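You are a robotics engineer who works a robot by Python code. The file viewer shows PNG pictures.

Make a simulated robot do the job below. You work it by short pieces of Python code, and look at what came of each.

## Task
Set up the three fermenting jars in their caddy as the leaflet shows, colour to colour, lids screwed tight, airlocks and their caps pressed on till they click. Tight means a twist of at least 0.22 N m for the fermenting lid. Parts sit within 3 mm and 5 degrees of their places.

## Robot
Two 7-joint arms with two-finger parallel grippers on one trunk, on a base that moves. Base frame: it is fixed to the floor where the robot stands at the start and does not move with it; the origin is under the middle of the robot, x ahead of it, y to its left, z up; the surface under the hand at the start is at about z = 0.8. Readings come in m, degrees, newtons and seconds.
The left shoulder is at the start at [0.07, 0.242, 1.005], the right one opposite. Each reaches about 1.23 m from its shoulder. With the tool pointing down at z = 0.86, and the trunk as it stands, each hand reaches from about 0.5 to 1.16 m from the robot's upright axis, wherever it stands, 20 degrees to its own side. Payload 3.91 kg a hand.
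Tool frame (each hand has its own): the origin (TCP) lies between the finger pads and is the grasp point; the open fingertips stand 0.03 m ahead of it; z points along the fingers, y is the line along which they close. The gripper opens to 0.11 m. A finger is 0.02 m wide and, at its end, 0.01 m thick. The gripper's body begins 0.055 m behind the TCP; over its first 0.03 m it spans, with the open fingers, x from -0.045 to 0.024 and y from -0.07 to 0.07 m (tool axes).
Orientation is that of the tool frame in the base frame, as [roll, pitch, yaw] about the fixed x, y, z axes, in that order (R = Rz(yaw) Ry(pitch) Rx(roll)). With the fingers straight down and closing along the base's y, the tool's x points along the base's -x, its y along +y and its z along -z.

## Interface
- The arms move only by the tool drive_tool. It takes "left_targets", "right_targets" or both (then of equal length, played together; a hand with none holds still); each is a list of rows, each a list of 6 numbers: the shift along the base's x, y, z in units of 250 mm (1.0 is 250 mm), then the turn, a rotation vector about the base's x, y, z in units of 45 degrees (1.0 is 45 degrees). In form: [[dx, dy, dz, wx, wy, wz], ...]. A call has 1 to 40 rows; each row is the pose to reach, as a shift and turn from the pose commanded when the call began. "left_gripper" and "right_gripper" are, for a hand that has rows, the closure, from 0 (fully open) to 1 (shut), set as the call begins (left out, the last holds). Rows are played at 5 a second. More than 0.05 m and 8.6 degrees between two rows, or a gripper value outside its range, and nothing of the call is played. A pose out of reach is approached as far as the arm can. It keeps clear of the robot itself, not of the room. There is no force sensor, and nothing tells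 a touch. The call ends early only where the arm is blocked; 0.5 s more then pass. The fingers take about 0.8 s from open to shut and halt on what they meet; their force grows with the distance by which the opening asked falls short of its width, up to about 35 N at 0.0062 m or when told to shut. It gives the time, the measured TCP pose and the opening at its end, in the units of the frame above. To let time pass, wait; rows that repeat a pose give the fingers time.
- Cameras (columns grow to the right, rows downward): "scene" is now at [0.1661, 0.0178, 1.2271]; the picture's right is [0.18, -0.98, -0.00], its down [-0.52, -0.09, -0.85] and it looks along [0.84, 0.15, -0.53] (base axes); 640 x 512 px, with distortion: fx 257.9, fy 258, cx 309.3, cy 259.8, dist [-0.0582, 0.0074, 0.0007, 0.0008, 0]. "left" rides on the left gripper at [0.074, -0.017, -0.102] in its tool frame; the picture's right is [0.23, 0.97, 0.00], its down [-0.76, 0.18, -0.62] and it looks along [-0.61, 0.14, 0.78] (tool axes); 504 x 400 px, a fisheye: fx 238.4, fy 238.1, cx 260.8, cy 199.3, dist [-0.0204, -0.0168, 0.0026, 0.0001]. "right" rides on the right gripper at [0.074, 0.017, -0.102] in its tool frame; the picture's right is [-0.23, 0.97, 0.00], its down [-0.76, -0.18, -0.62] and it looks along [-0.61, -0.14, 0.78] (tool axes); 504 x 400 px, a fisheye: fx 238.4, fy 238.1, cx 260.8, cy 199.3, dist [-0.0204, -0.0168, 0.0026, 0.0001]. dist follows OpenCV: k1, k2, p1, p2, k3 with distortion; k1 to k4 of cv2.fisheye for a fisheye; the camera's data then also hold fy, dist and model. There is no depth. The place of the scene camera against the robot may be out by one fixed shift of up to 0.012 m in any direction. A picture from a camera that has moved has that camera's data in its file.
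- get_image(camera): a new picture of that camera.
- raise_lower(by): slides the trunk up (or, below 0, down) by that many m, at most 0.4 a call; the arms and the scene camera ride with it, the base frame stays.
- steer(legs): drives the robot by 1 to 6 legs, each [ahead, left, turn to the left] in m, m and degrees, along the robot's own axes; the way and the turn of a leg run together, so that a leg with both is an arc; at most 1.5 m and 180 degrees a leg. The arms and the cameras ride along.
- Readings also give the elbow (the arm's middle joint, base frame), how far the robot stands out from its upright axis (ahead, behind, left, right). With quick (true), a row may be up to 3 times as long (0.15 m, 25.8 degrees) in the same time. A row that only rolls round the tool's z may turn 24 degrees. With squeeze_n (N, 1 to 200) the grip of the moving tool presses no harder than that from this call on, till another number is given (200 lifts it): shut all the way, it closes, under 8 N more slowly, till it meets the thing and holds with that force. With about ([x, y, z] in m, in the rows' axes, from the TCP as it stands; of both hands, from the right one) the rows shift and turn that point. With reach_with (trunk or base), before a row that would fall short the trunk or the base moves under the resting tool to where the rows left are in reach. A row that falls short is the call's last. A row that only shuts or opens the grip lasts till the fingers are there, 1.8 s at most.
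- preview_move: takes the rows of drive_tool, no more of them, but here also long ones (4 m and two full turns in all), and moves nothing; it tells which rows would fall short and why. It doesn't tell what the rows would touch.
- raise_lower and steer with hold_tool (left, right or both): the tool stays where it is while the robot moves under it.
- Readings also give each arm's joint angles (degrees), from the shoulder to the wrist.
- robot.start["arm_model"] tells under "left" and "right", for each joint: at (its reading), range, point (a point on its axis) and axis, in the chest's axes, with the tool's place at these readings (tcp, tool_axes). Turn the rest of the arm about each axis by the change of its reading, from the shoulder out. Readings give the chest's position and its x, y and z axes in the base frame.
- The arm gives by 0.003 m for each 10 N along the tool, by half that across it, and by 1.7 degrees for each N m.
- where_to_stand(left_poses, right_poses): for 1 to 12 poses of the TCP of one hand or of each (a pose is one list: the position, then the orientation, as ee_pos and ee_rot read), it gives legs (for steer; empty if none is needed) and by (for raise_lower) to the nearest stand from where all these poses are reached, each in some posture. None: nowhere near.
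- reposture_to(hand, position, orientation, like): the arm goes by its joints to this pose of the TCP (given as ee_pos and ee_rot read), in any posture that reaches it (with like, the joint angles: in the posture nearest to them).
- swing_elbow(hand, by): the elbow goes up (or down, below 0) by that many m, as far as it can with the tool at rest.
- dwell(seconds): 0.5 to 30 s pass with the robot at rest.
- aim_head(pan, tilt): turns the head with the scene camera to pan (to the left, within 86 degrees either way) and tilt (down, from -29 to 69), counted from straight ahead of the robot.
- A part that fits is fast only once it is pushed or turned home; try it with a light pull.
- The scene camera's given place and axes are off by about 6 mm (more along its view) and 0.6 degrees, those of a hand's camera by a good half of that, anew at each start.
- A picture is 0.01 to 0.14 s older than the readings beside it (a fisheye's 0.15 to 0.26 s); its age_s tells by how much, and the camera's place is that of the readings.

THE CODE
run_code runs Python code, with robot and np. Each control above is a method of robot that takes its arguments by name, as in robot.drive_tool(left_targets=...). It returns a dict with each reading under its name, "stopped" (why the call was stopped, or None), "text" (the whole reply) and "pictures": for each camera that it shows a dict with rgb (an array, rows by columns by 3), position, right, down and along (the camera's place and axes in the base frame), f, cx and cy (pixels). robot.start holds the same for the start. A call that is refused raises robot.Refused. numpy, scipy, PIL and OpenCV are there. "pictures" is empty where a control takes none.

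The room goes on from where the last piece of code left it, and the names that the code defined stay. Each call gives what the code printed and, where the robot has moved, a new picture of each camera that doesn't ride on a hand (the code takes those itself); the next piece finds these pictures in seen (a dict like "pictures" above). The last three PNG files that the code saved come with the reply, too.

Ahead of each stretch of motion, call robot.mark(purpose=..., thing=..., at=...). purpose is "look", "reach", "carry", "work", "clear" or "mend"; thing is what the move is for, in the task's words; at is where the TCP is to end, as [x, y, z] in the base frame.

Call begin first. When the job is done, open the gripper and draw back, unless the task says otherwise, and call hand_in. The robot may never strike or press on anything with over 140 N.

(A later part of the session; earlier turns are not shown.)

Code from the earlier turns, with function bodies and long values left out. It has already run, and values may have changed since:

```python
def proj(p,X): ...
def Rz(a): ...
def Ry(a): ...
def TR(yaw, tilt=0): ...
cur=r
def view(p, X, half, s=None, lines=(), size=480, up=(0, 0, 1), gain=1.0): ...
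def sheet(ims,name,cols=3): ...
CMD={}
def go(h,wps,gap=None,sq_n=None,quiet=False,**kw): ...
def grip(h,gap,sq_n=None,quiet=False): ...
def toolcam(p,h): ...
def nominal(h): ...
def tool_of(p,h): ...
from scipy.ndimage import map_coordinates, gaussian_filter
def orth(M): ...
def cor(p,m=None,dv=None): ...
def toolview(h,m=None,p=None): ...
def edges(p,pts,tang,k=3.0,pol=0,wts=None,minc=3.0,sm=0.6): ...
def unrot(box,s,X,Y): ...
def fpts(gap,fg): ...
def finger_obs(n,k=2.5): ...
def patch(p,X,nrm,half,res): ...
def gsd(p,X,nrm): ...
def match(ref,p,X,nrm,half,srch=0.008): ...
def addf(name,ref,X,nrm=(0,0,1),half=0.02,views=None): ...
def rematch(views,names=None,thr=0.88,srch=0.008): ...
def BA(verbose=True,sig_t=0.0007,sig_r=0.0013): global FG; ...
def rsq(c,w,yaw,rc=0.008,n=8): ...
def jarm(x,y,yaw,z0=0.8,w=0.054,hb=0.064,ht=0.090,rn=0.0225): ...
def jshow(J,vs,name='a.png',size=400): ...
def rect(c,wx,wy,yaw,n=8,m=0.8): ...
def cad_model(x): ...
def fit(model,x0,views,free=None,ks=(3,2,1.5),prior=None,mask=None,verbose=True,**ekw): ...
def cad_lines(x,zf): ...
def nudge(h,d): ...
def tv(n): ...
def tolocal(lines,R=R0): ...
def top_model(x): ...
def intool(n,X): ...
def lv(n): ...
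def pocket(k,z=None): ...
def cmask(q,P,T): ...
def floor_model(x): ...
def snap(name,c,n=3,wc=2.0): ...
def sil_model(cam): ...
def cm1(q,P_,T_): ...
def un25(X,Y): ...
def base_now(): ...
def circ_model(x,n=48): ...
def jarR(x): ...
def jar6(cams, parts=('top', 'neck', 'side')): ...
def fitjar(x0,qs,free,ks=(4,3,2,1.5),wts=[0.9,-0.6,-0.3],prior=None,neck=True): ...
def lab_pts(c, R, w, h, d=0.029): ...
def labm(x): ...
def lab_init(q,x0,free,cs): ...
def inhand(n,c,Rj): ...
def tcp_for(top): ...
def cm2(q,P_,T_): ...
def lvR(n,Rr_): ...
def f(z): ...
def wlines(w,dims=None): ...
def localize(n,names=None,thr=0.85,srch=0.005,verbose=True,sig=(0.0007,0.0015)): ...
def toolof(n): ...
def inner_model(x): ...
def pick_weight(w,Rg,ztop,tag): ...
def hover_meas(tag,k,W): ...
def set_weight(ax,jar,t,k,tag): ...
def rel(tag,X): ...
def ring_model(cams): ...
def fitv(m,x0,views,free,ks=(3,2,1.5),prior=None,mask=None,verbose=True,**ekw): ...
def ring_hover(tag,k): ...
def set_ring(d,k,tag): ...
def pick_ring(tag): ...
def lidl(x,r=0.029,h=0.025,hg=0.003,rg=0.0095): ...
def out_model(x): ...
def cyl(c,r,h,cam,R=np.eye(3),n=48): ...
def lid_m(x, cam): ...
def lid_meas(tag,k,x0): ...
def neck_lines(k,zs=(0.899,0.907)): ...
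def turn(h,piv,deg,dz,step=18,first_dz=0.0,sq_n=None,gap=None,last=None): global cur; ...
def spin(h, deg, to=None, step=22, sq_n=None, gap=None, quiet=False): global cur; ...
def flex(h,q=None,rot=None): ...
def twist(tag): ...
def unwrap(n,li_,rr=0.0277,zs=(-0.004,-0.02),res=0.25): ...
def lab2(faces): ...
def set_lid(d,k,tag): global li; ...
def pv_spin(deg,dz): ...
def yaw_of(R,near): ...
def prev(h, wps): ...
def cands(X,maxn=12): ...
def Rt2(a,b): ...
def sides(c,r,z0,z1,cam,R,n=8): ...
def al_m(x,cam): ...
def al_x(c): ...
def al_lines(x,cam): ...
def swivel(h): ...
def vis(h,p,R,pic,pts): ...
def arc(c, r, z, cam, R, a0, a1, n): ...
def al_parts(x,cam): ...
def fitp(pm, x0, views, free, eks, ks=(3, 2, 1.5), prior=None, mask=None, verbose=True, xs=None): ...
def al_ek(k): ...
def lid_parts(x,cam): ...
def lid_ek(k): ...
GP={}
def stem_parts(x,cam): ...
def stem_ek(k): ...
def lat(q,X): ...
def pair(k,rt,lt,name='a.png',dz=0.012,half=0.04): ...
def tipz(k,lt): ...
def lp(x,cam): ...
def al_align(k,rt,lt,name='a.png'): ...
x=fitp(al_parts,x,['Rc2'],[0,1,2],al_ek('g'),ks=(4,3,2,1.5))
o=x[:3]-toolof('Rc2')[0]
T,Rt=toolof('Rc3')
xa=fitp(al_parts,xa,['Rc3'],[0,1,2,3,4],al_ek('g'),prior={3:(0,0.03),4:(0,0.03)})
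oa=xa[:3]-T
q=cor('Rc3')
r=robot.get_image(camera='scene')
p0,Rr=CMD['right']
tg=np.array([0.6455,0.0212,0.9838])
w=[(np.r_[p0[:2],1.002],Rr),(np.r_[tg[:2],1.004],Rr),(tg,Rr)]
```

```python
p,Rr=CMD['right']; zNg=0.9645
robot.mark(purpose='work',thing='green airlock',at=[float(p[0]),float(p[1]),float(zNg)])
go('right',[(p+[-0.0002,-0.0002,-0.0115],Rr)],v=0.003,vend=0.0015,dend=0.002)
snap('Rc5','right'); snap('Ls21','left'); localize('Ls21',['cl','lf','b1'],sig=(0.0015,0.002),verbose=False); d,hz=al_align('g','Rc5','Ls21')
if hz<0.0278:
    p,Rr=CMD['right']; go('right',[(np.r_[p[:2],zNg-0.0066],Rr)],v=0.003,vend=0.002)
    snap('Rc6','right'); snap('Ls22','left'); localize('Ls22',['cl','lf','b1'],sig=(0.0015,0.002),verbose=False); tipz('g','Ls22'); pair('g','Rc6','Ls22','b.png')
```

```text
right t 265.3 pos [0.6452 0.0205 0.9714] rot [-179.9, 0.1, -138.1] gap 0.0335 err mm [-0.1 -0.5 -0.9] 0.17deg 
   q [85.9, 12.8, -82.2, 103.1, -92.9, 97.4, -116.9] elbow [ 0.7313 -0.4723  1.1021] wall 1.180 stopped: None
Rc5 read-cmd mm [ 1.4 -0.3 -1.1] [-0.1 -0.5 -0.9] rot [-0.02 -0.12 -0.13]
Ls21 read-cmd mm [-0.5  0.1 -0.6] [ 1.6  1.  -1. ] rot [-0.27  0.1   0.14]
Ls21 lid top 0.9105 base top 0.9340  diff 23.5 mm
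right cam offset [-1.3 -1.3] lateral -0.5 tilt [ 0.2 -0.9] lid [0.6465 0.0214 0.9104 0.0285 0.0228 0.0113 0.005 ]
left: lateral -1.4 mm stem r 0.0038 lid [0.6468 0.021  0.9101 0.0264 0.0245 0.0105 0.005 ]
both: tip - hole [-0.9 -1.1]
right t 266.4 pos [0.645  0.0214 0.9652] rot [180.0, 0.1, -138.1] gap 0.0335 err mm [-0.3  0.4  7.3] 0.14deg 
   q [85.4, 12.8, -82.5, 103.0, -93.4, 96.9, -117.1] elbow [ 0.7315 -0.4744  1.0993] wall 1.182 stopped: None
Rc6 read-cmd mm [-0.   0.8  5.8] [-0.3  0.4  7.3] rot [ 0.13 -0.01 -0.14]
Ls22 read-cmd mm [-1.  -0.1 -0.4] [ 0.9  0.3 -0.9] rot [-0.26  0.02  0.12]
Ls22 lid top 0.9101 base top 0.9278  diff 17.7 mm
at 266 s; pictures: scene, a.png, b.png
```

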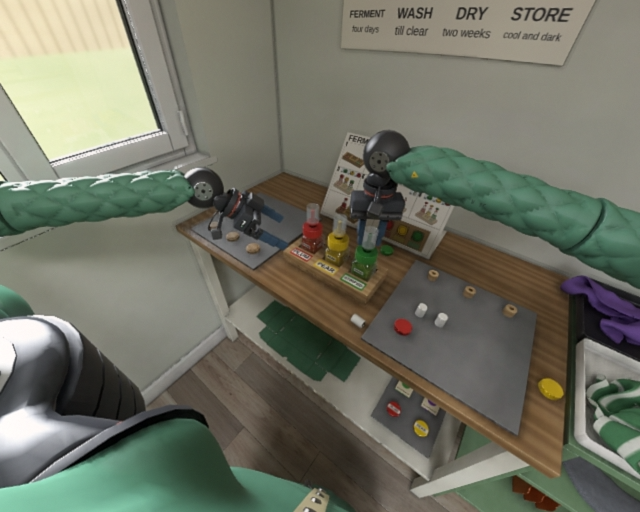

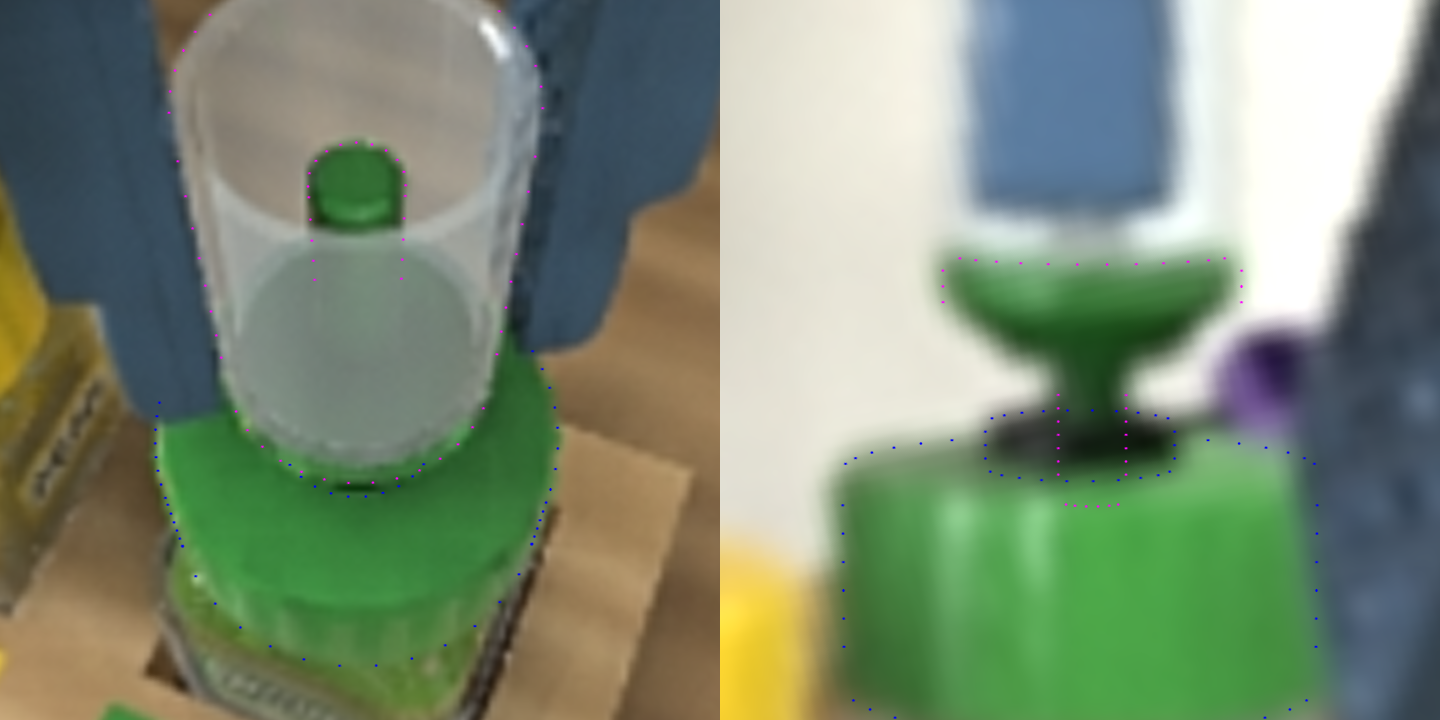

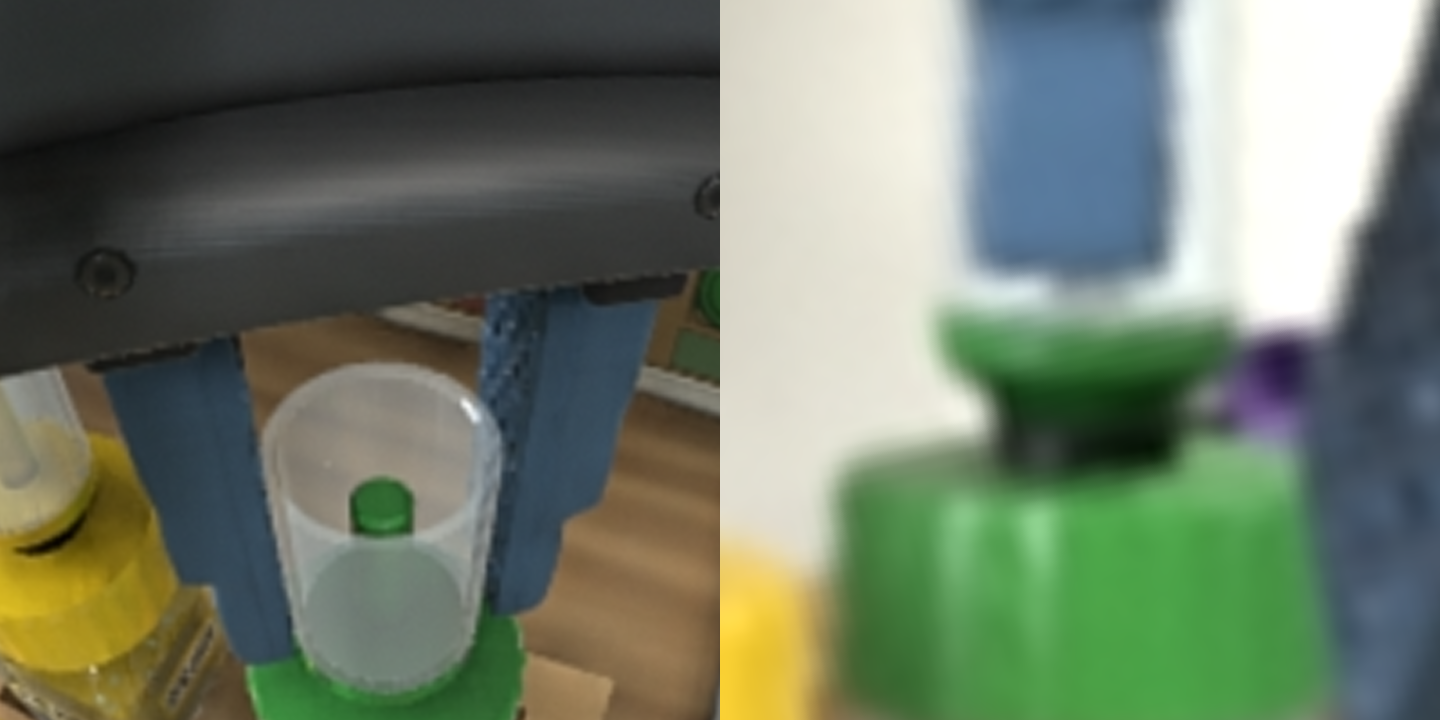

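```python
p,Rr=CMD['right']; zNg=0.9652
go('right',[(np.r_[p[:2],zNg+0.006],Rr)],v=0.004,vend=0.002)
snap('Ls23','left'); localize('Ls23',['cl','lf','b1'],sig=(0.0015,0.002),verbose=False)
GP['g'][2]+=0.003; tipz('g','Ls23'); GP['g'][2]-=0.003
sheet([view(cor(n),GP['g'][:3]+[0,0,-0.02],0.07,size=600,gain=1.2) for n in ('Ls22','Ls23')],'a.png',2)
view.back.clear()
sheet([view(cor(n),[0.659,-0.178,0.822],0.05,size=450) for n in ('Rc1','Rc3','Lg6','Lg4','Rg12','Ls1')],'b.png',3)
print([c[1] for c in cands([0.523,-0.053,0.81],20)])
sheet([view(cor(n),[0.523,-0.053,0.81],0.035,size=450) for n in ('Rc1','Rc3','Rc4','Rc6','Ls1','Lh20','Rb4','S8')],'c.png',4)
```

```text
right t 267.6 pos [0.6457 0.0197 0.9712] rot [-179.8, 0.1, -138.1] gap 0.0335 err mm [ 0.4 -1.3  0. ] 0.25deg 
   q [85.9, 12.8, -82.3, 103.2, -92.9, 97.4, -116.8] elbow [ 0.7293 -0.4751  1.1022] wall 1.182 stopped: None
Ls23 read-cmd mm [-0.7 -0.1 -0.3] [ 1.2  0.4 -0.9] rot [-0.27  0.03  0.12]
Ls23 lid top 0.9142 base top 0.9320  diff 17.9 mm
['Rc3', 'Rc2', 'Rc1', 'Rg4', 'Lo5', 'Rg3', 'Rg6', 'Rg8', 'Lo4', 'Ry4', 'Rg12', 'Rg13', 'Rg11', 'Rg5', 'Rg10', 'Ry6', 'Ry7', 'Rg9', 'Lo8', 'Ry5']
at 268 s; pictures: scene, a.png, b.png, c.png
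```

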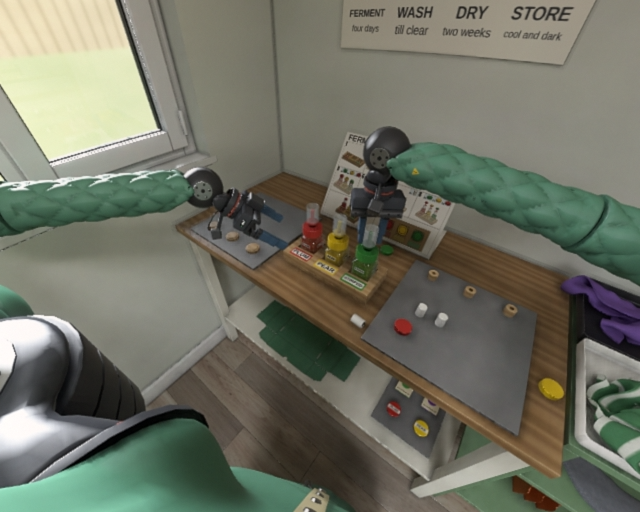

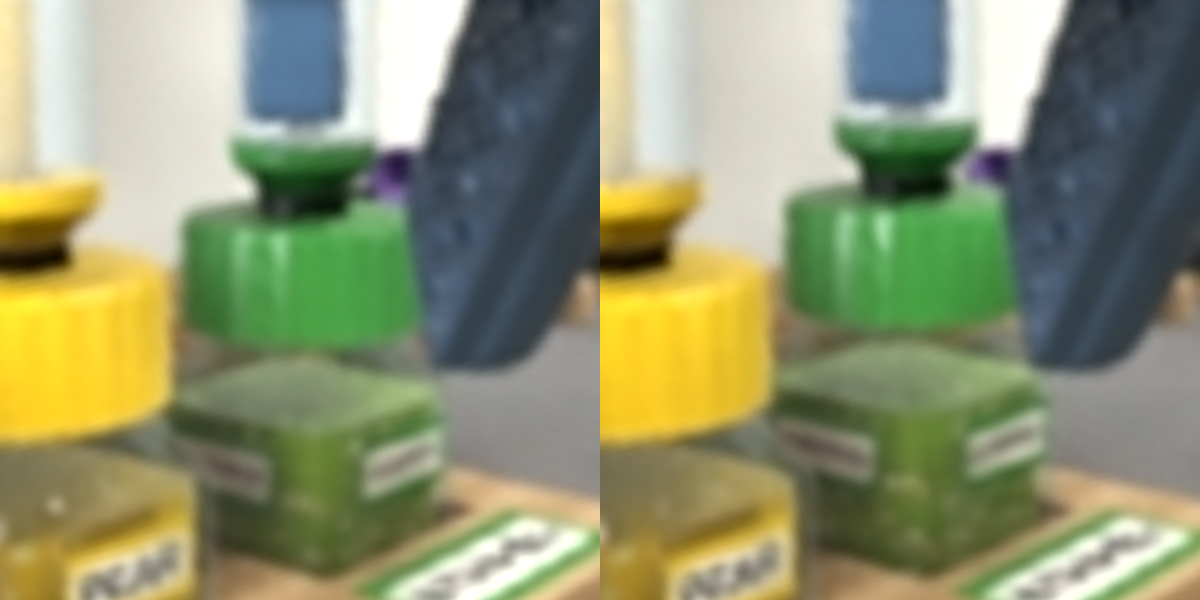

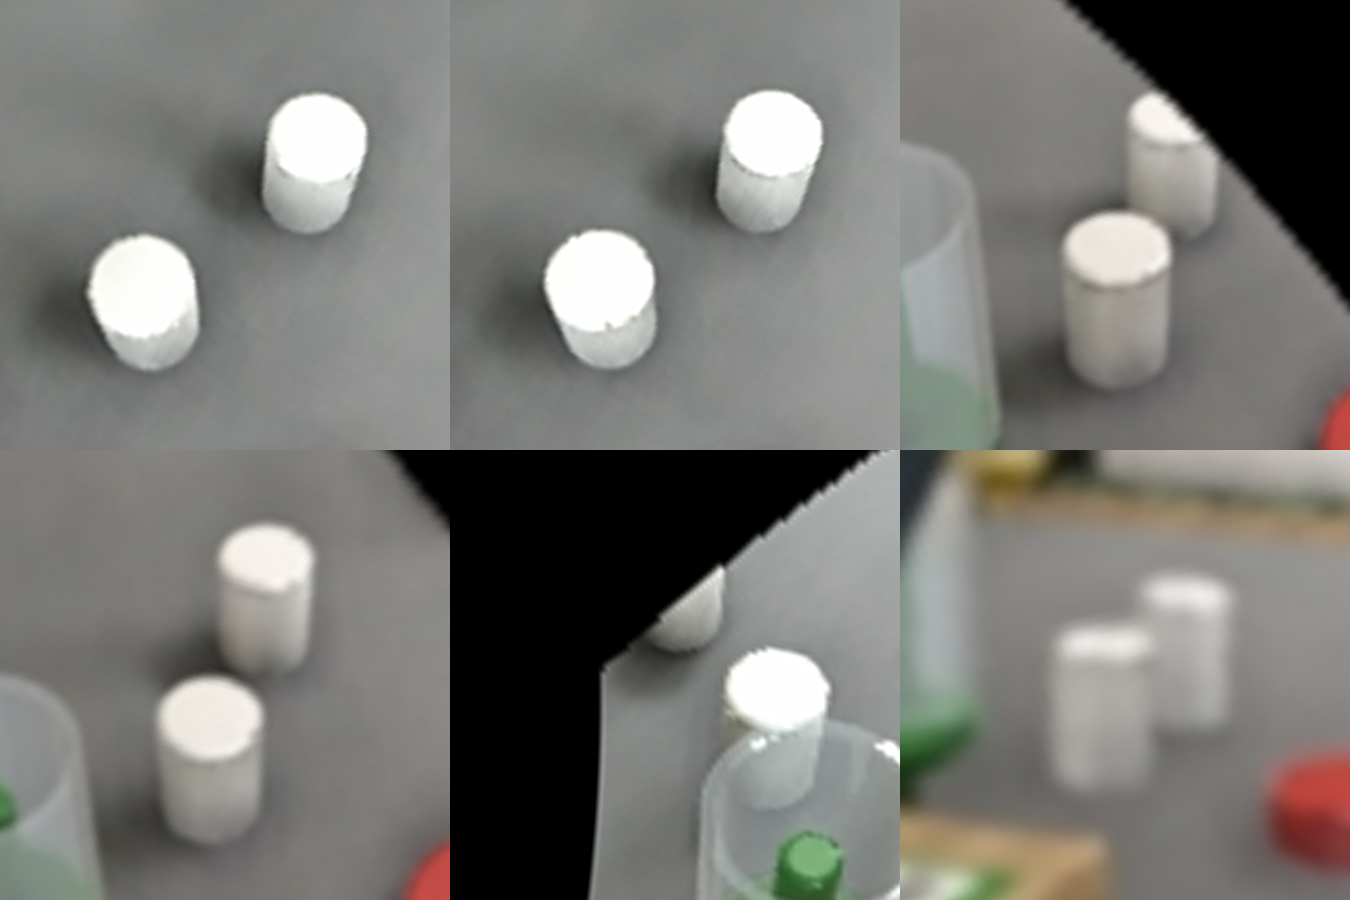

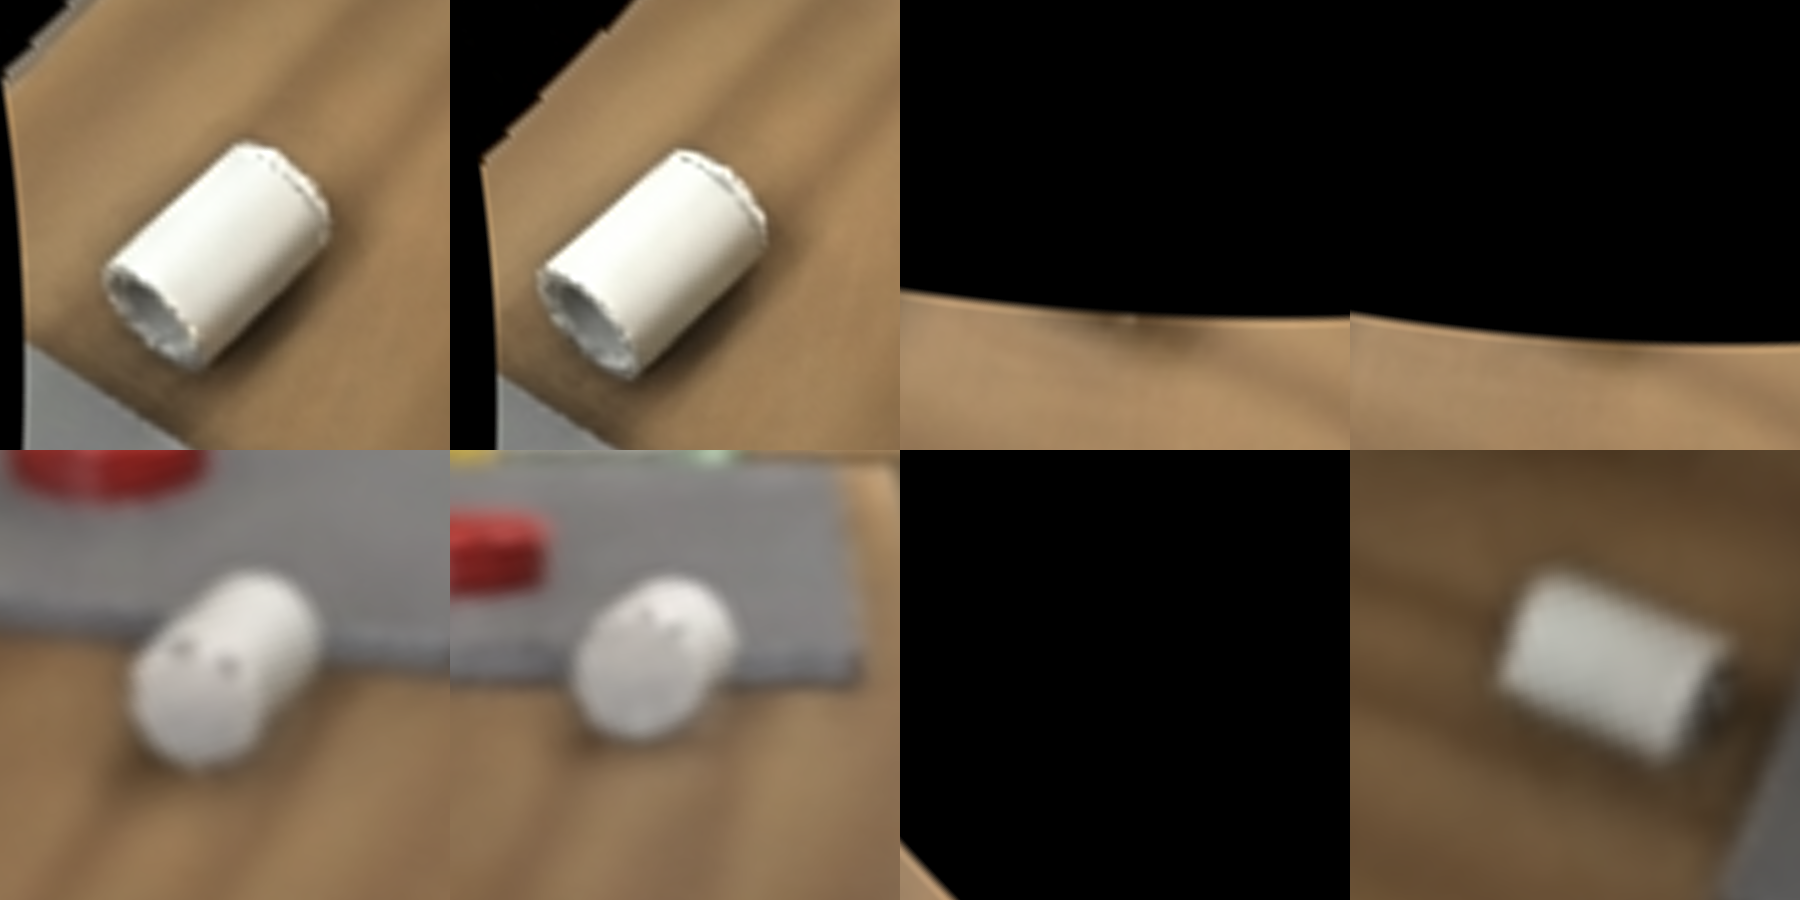

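```python
def fl_up(x,cam):
    c=np.array(x[:3]); I=np.eye(3)   # bottom centre, r, h
    return (arc(c,x[3],x[4],cam,I,90,270,16),arc(c,x[3],0,cam,I,-80,80,14),sides(c,x[3],0.003,x[4]-0.003,cam,I,6))
wk=dict(wts=[1/3]*3,pol=1,sm=0.5); fek=[wk,wk,dict(wk,pol=0)]
FP={}
for k,c,vs in (('a',[0.655,-0.154],['Rc1','Rc3','Lg6','Lg4']),('b',[0.663,-0.203],['Rc1','Rc3','Lg4'])):
    x=fitp(fl_up,[*c,0.8078,0.0103,0.03],vs,[0,1],fek,ks=(8,5,3))
    x=fitp(fl_up,x,vs,[0,1,2,3,4],fek,ks=(3,2,1.5),prior={2:(0.8078,0.001)}); FP[k]=x
sheet([view(cor(n),[0.659,-0.178,0.822],0.05,size=500,lines=[p[0] for k in 'ab' for p in fl_up(FP[k],cor(n)['position'])]) for n in ('Rc1','Rc3','Lg6','Lg4')],'a.png',4)
def Rlie(az): # float's z (to the closed end) along azimuth az, lying
    return Rz(az)@Ry(90)
def fl_any(x,cam):
    # centre xyz, azimuth(rad), r, h
    R=Rlie(np.degrees(x[3])); c=np.array(x[:3])-R[:,2]*x[5]/2; cl=R.T@(cam-c)
    nb=(-80,80) if cl[2]>0 else (100,260); nt=(100,260) if cl[2]>x[5] else (-80,80)
    return (arc(c,x[4],x[5],cam,R,*nt,12),arc(c,x[4],0,cam,R,*nb,12),sides(c,x[4],0.003,x[5]-0.003,cam,R,8))
lek=[dict(wts=[0,0,1],sm=0.5)]*3
vs=['Rc1','Rc3','Ls1','Lh20','Rg3','Lo4']
x=fitp(fl_any,[0.523,-0.053,0.81,np.radians(95),0.0103,0.03],vs[:4],[0,1,3],lek,ks=(6,4,3))
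x=fitp(fl_any,x,vs[:4],[0,1,2,3,4,5],lek,ks=(3,2,1.5)); FP['c']=x; print(np.degrees(x[3]))
sheet([view(cor(n),x[:3],0.035,size=450,lines=[p[0] for p in fl_any(x,cor(n)['position'])]) for n in vs],'b.png',3)
```

```text
[ 0.6516 -0.1539  0.8078  0.0103  0.03  ] n [[16, 14, 12], [16, 14, 12], [16, 14, 11], [16, 14, 11]] med px 0.47
[ 0.6517 -0.1538  0.8086  0.0103  0.0289] n [[16, 14, 12], [7, 6, 1], [9, 9, 0], [16, 14, 10]] med px 0.18
[ 0.6596 -0.203   0.8078  0.0103  0.03  ] n [[16, 14, 12], [16, 14, 12], [16, 14, 12]] med px 0.58
[ 0.6603 -0.204   0.8071  0.0105  0.0283] n [[15, 10, 7], [16, 14, 12], [16, 13, 11]] med px 0.22
[ 0.5255 -0.0577  0.81    1.5787  0.0103  0.03  ] n [[12, 11, 16], [5, 9, 15], [12, 12, 16], [12, 12, 16]] med px 0.60
[ 0.5251 -0.0574  0.8091  1.5686  0.0104  0.0296] n [[12, 12, 16], [1, 8, 16], [12, 12, 16], [6, 6, 0]] med px 0.32
89.87662991391161
at 268 s; pictures: a.png, b.png
```

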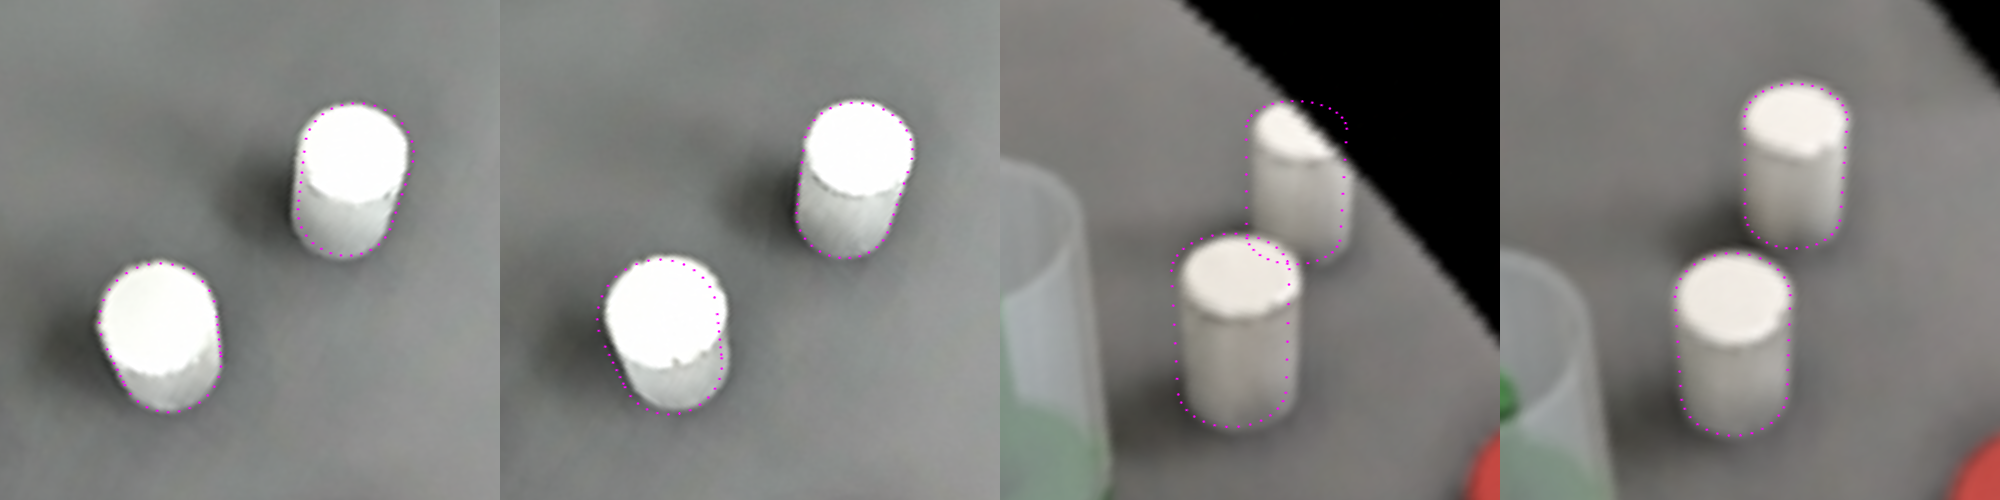

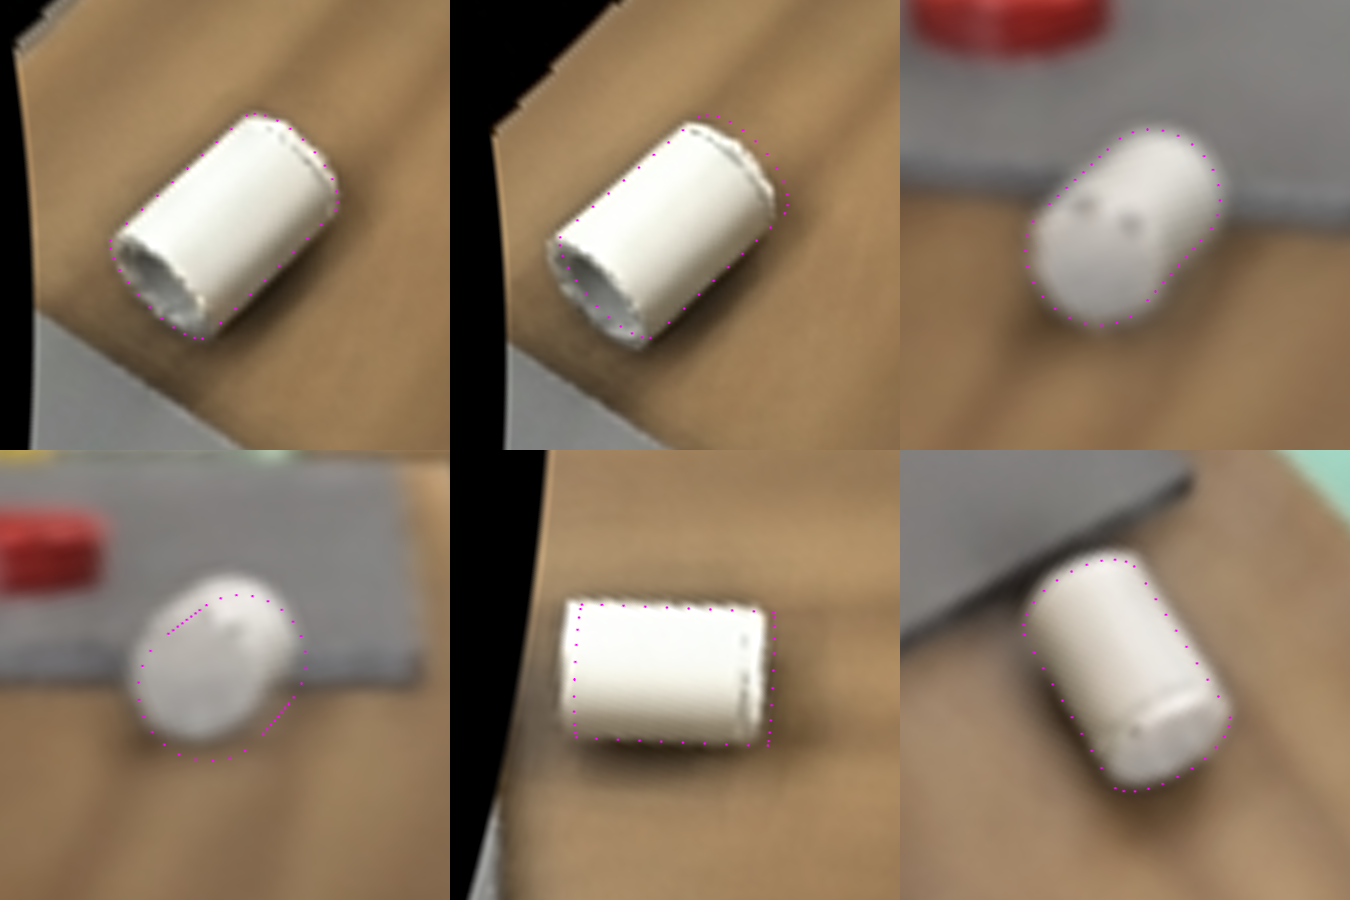

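```python
p,Rr=CMD['right']
go('right',[(np.r_[p[:2],zNg-0.0008],Rr)],v=0.003,vend=0.002,quiet=True)
robot.mark(purpose='clear',thing='green airlock',at=[float(v) for v in CMD['right'][0]])
grip('right',0.048,quiet=True); print(cur['right_finger_gap'])
p,Rr=CMD['right']; hov=np.r_[FP['a'][:2],0.875]
w=[(p+[0,0,0.060],Rr),(np.r_[hov[:2]+[0,0.004],0.99],TR(45)),(hov,TR(45))]
if cur['right_finger_gap']>0.044 and prev('right',w):
    robot.mark(purpose='reach',thing='white float',at=[float(hov[0]),float(hov[1]),0.86])
    go('right',w,v=0.04,blend=[0.012,0.07],vend=0.004,dend=0.002)
    snap('Rf1','right'); snap('Ls24','left'); localize('Ls24',['cl','lf','b1'],sig=(0.0015,0.002),verbose=False); tipz('g','Ls24')
    x=fitp(fl_up,FP['a'],['Rf1'],[0,1],fek,ks=(8,5,3,2)); x=fitp(fl_up,x,['Rf1'],[0,1,2,4],fek,ks=(2,1.5),prior={2:(0.808,0.001)}); print(x[:3]-toolof('Rf1')[0])
    q=cor('Rf1'); sheet([view(q,x[:3]+[0,0,0.02],0.06,size=720,lines=[p[0] for p in fl_up(x,q['position'])]),view(cor('Ls24'),GP['y'][:3]+[0,0,0.02],0.11,size=720,gain=1.2)],'a.png',2)
```

```text
0.0484
every row is in reach
right t 272.3 pos [ 0.6514 -0.1529  0.8744] rot [-179.7, 0.1, -135.3] gap 0.0484 err mm [-0.3  0.9 -0.6] 0.44deg 
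   q [78.3, 31.7, -85.1, 119.4, -99.8, 93.7, -122.7] elbow [ 0.7111 -0.6531  1.0432] wall 1.357 stopped: None
Rf1 read-cmd mm [ 0.9 -1.  -0.8] [-0.3  0.9 -0.6] rot [-0.14 -0.2  -0.29]
Ls24 read-cmd mm [-0.5  0.  -0.6] [ 1.4  0.4 -1.2] rot [-0.27  0.1   0.13]
Ls24 lid top 0.9102 base top 0.9280  diff 17.8 mm
[ 0.652  -0.1548  0.8086  0.0103  0.0289] n [[16, 14, 12]] med px 0.19
[ 0.6524 -0.1546  0.8076  0.0103  0.0291] n [[16, 14, 12]] med px 0.13
[ 0.0005 -0.0008 -0.067 ]
at 272 s; pictures: scene, a.png
```

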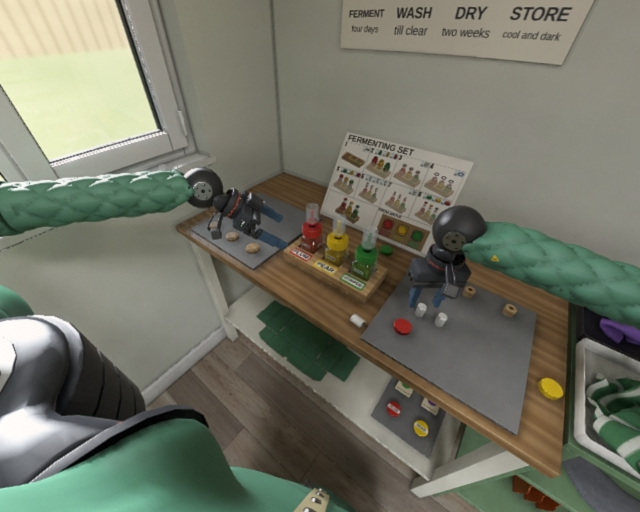

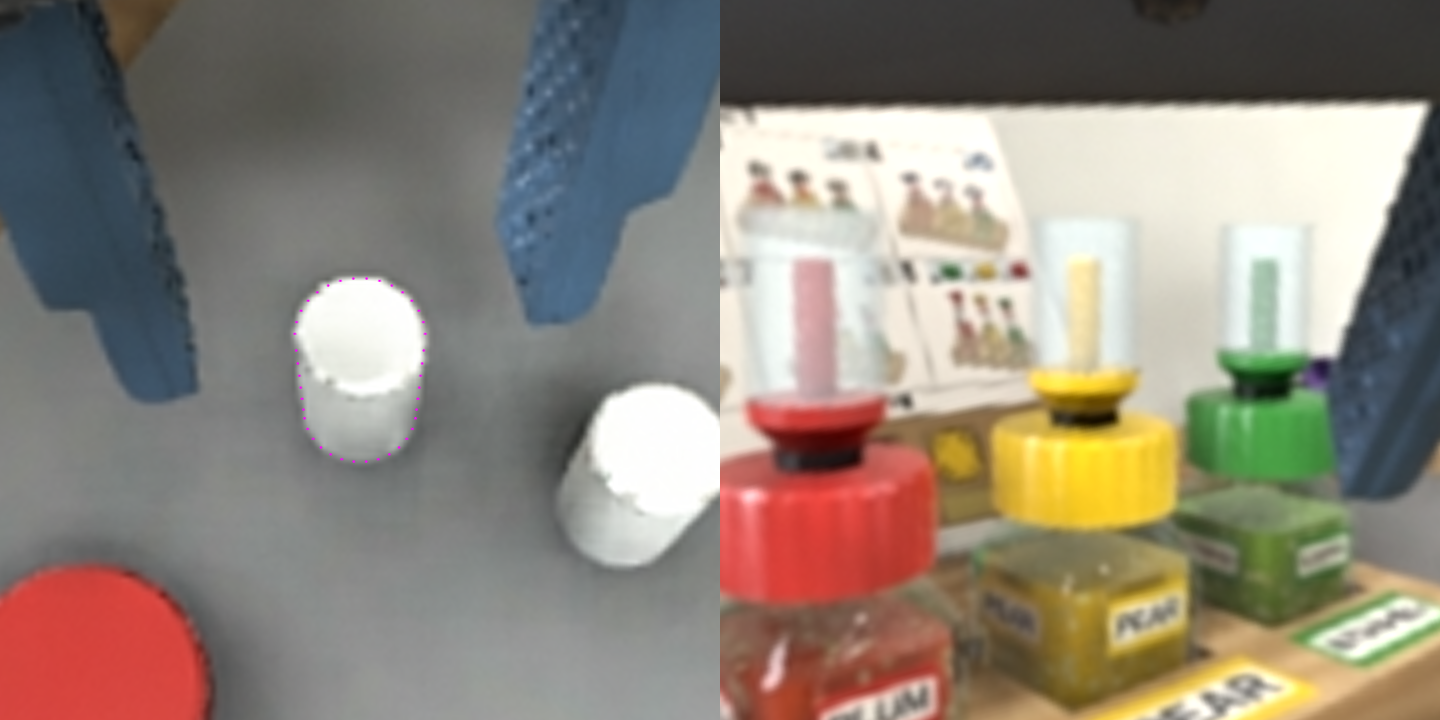

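```python
tg=rel('Rf1',np.r_[x[:2],0.8590]); print(tg)
go('right',[(tg,TR(45))],gap=0.032,v=0.012,vend=0.004)
grip('right',0.0,sq_n=10); snap('Rf2','right')
def fl_t(x,cam):
    R=Rt2(x[5],x[6]); c=np.array(x[:3])
    return (arc(c,x[3],x[4],cam,R,100,260,16),arc(c,x[3],0,cam,R,-80,80,14),sides(c,x[3],0.003,x[4]-0.011,cam,R,6))
xa=fitp(fl_t,np.r_[x,0,0],['Rf2'],[0,1,2],fek,ks=(5,3,2,1.5)); oa=xa[:3]-toolof('Rf2')[0]; print(oa)
q=cor('Rf2'); sheet([view(q,xa[:3]+[0,0,0.02],0.03,size=600,lines=l) for l in ([],[p[0] for p in fl_t(xa,q['position'])])],'a.png',2)
```

```text
[ 0.6522 -0.1546  0.8593]
right t 273.1 pos [ 0.6519 -0.1556  0.8591] rot [-179.7, -0.1, -135.2] gap 0.0343 err mm [-0.3 -1.  -0.2] 0.37deg 
   q [77.4, 31.7, -85.9, 119.1, -101.0, 93.0, -123.0] elbow [ 0.7085 -0.6554  1.0361] wall 1.359 stopped: None
right t 274.5 pos [ 0.6517 -0.1555  0.859 ] rot [179.9, 0.0, -135.3] gap 0.0204 err mm [-0.5 -0.9 -0.3] 0.32deg 
   q [77.3, 31.8, -85.8, 119.1, -100.9, 92.9, -123.1] elbow [ 0.7105 -0.6545  1.0371] wall 1.358 stopped: None
Rf2 read-cmd mm [ 0.3 -0.1 -1.7] [-0.5 -0.9 -0.3] rot [-0.    0.09 -0.24]
[ 0.652  -0.1552  0.8078  0.0103  0.0291  0.      0.    ] n [[16, 14, 12]] med px 0.20
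[-0.0002 -0.0003 -0.0511]
at 275 s; pictures: scene, a.png
```

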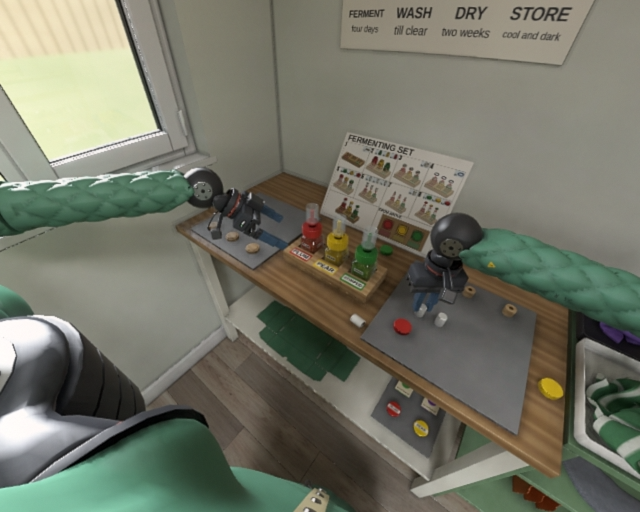

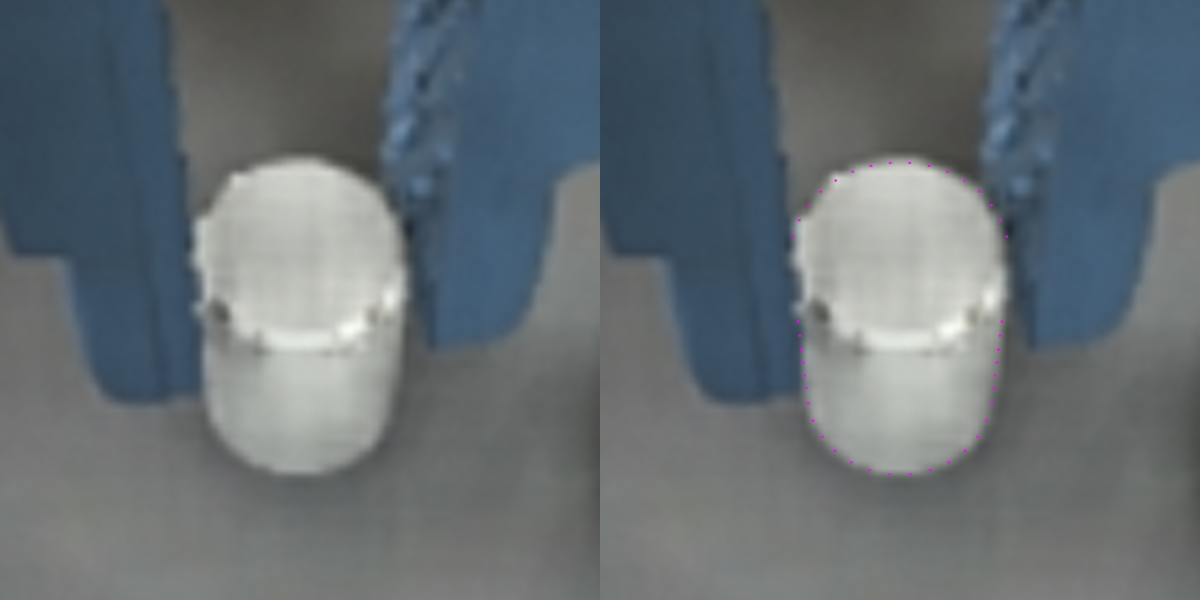

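```python
p0,Rr=CMD['right']
tg=np.array([0.6236,0.1935,0.976+0.004+0.0511])
w=[(np.r_[p0[:2]+[0,0.01],1.052],Rr),(np.r_[tg[:2],1.054],TR(55)),(tg,TR(55))]
if prev('right',w):
    robot.mark(purpose='carry',thing='white float',at=[float(tg[0]),float(tg[1]),1.007])
    go('right',w,v=0.045,blend=[0.1,0.02],vend=0.003,dend=0.002)
    snap('Rf3','right'); snap('Ls25','left'); localize('Ls25',['cl','lf','b1'],sig=(0.0015,0.002),verbose=False)
    sheet([view(cor('Rf3'),[0.6236,0.1935,0.975],0.04,size=720),view(cor('Ls25'),GP['r'][:3]+[0,0,0.06],0.045,size=720)],'a.png',2)
```

```text
every row is in reach
right t 278.0 pos [0.624  0.1936 1.0305] rot [-179.9, -0.1, -125.0] gap 0.0204 err mm [ 0.4  0.1 -0.6] 0.14deg 
   q [93.3, -5.6, -83.3, 81.1, -88.1, 96.6, -132.7] elbow [ 0.6879 -0.3075  1.1667] wall 1.011 stopped: None
Rf3 read-cmd mm [ 0.5 -0.1 -1.3] [ 0.4  0.1 -0.6] rot [-0.22 -0.02 -0.06]
Ls25 read-cmd mm [-0.7 -0.1 -0.4] [ 0.6 -0.6  1.1] rot [-0.23  0.07  0.12]
at 278 s; pictures: scene, a.png
```

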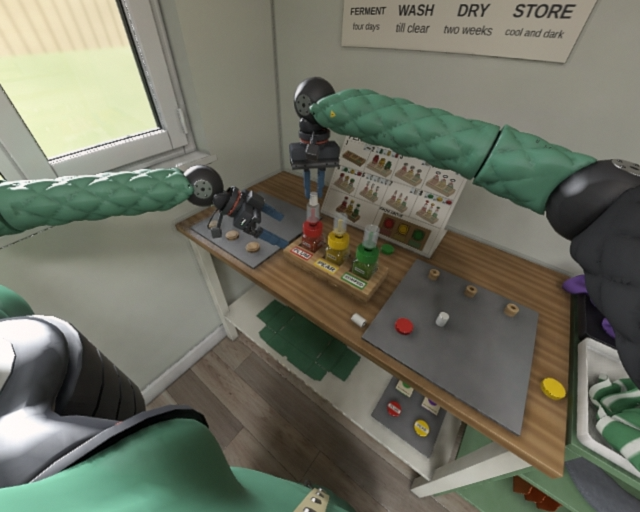

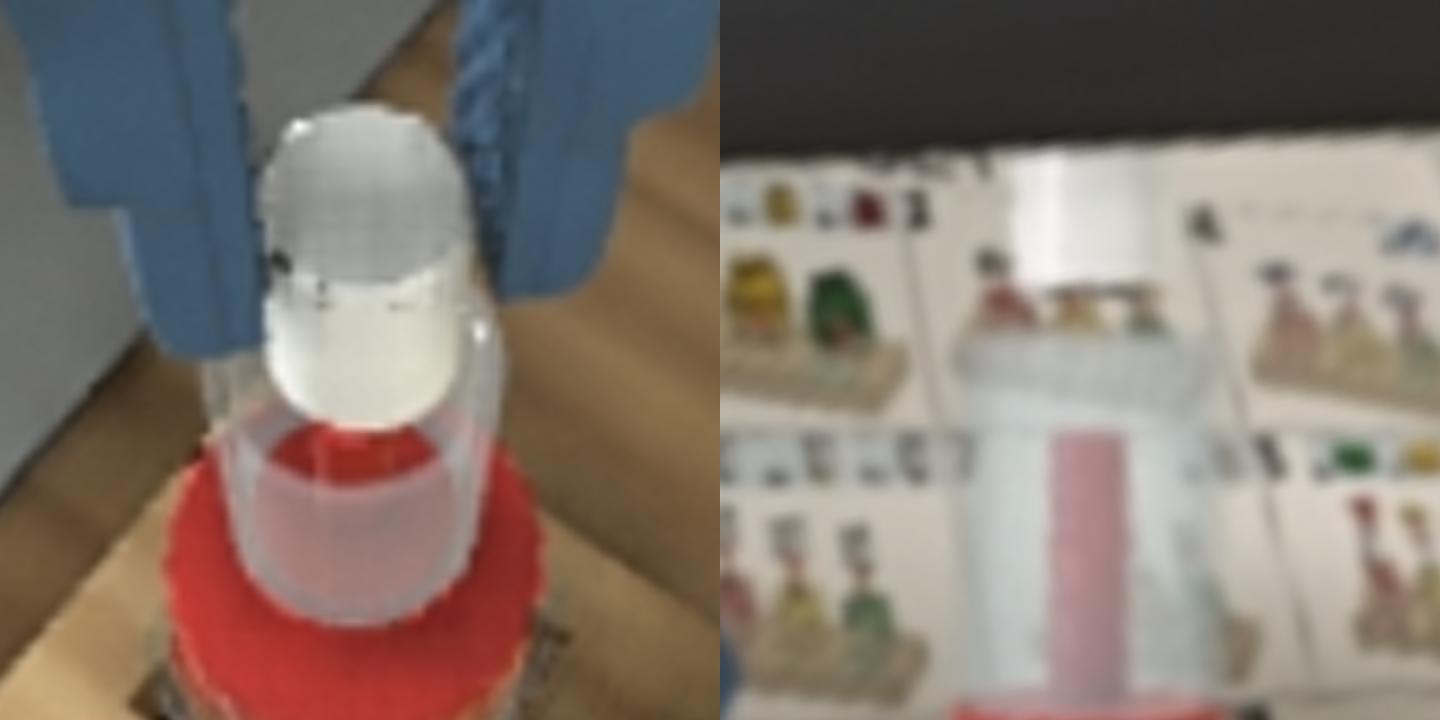

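```python
p,Rr=CMD['right']
go('right',[(p+[-0.0007,0.0007,-0.004],Rr),(p+[-0.0007,0.0007,-0.0255],Rr)],v=0.006,vend=0.002,blend=0.002,dend=0.002)
snap('Rf4','right'); snap('Ls26','left'); localize('Ls26',['cl','lf','b1'],sig=(0.0015,0.002),verbose=False)
sheet([view(cor('Rf4'),[0.6236,0.1935,0.965],0.04,size=720),view(cor('Ls26'),GP['r'][:3]+[0,0,0.05],0.045,size=720)],'a.png',2)
```

```text
right t 279.4 pos [0.6216 0.1941 1.006 ] rot [-179.9, -0.1, -125.0] gap 0.0204 err mm [-1.3 -0.1  0.4] 0.14deg 
   q [92.0, -5.5, -84.5, 81.6, -89.2, 95.3, -132.5] elbow [ 0.6861 -0.3097  1.1577] wall 1.013 stopped: None
Rf4 read-cmd mm [ 0.2 -1.4 -1.2] [-1.3 -0.1  0.4] rot [-0.16 -0.05 -0.09]
Ls26 read-cmd mm [-0.6  0.1 -0.5] [ 0.6 -0.5  1. ] rot [-0.27  0.09  0.13]
at 279 s; pictures: scene, a.png
```

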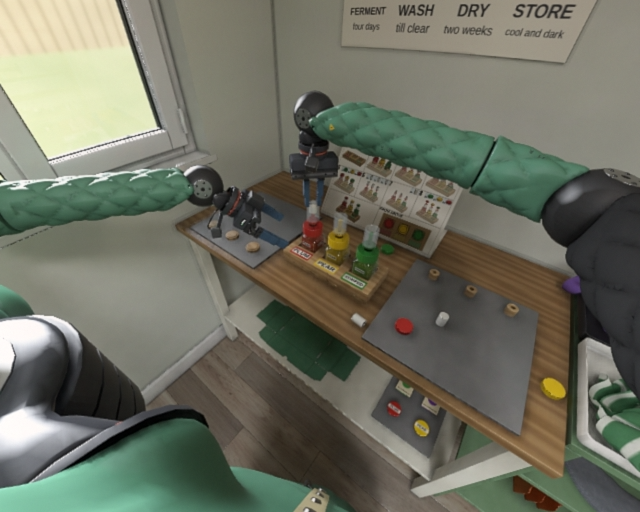

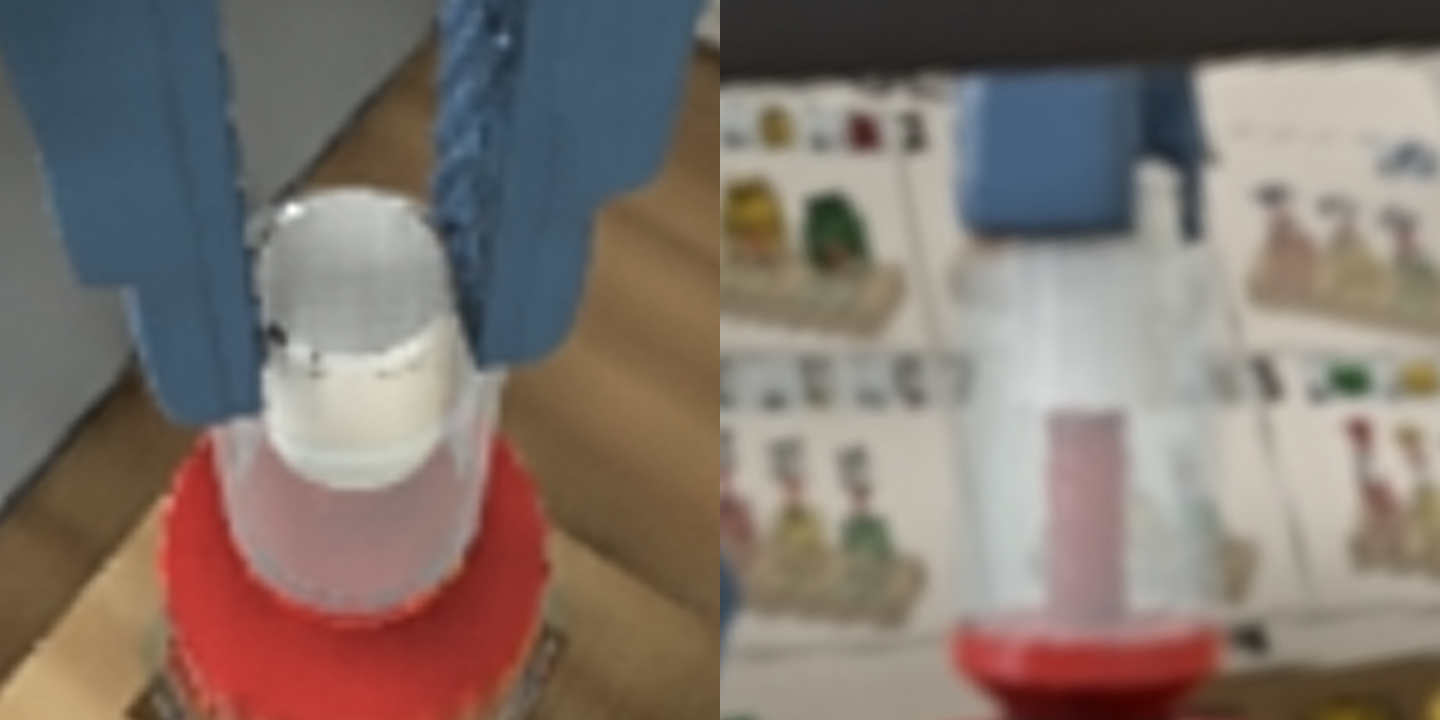

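```python
def stretch(im,lo=140,hi=240): return np.clip((im.astype(float)-lo)*255/(hi-lo),0,255).astype(np.uint8)
def prof(q,X,z0,z1,half=0.022,w=(-1,0,1)):
    n=lat(q,X); s=np.arange(-half,half+1e-9,0.00025); out=0
    zs=np.linspace(z0,z1,9)
    for z in zs:
        uv=proj(q,np.r_[X[:2],z]-s[:,None]*n); out=out+np.stack([map_coordinates(q['rgb'][...,c],[uv[:,1],uv[:,0]],order=3) for c in range(3)],1)/len(zs)
    return s,out
sheet([stretch(view(cor(n),GP['r'][:3]+[0,0,0.06],0.03,size=720)) for n in ('Ls25','Ls26')],'a.png',2)
```

```text
at 279 s; pictures: a.png
```

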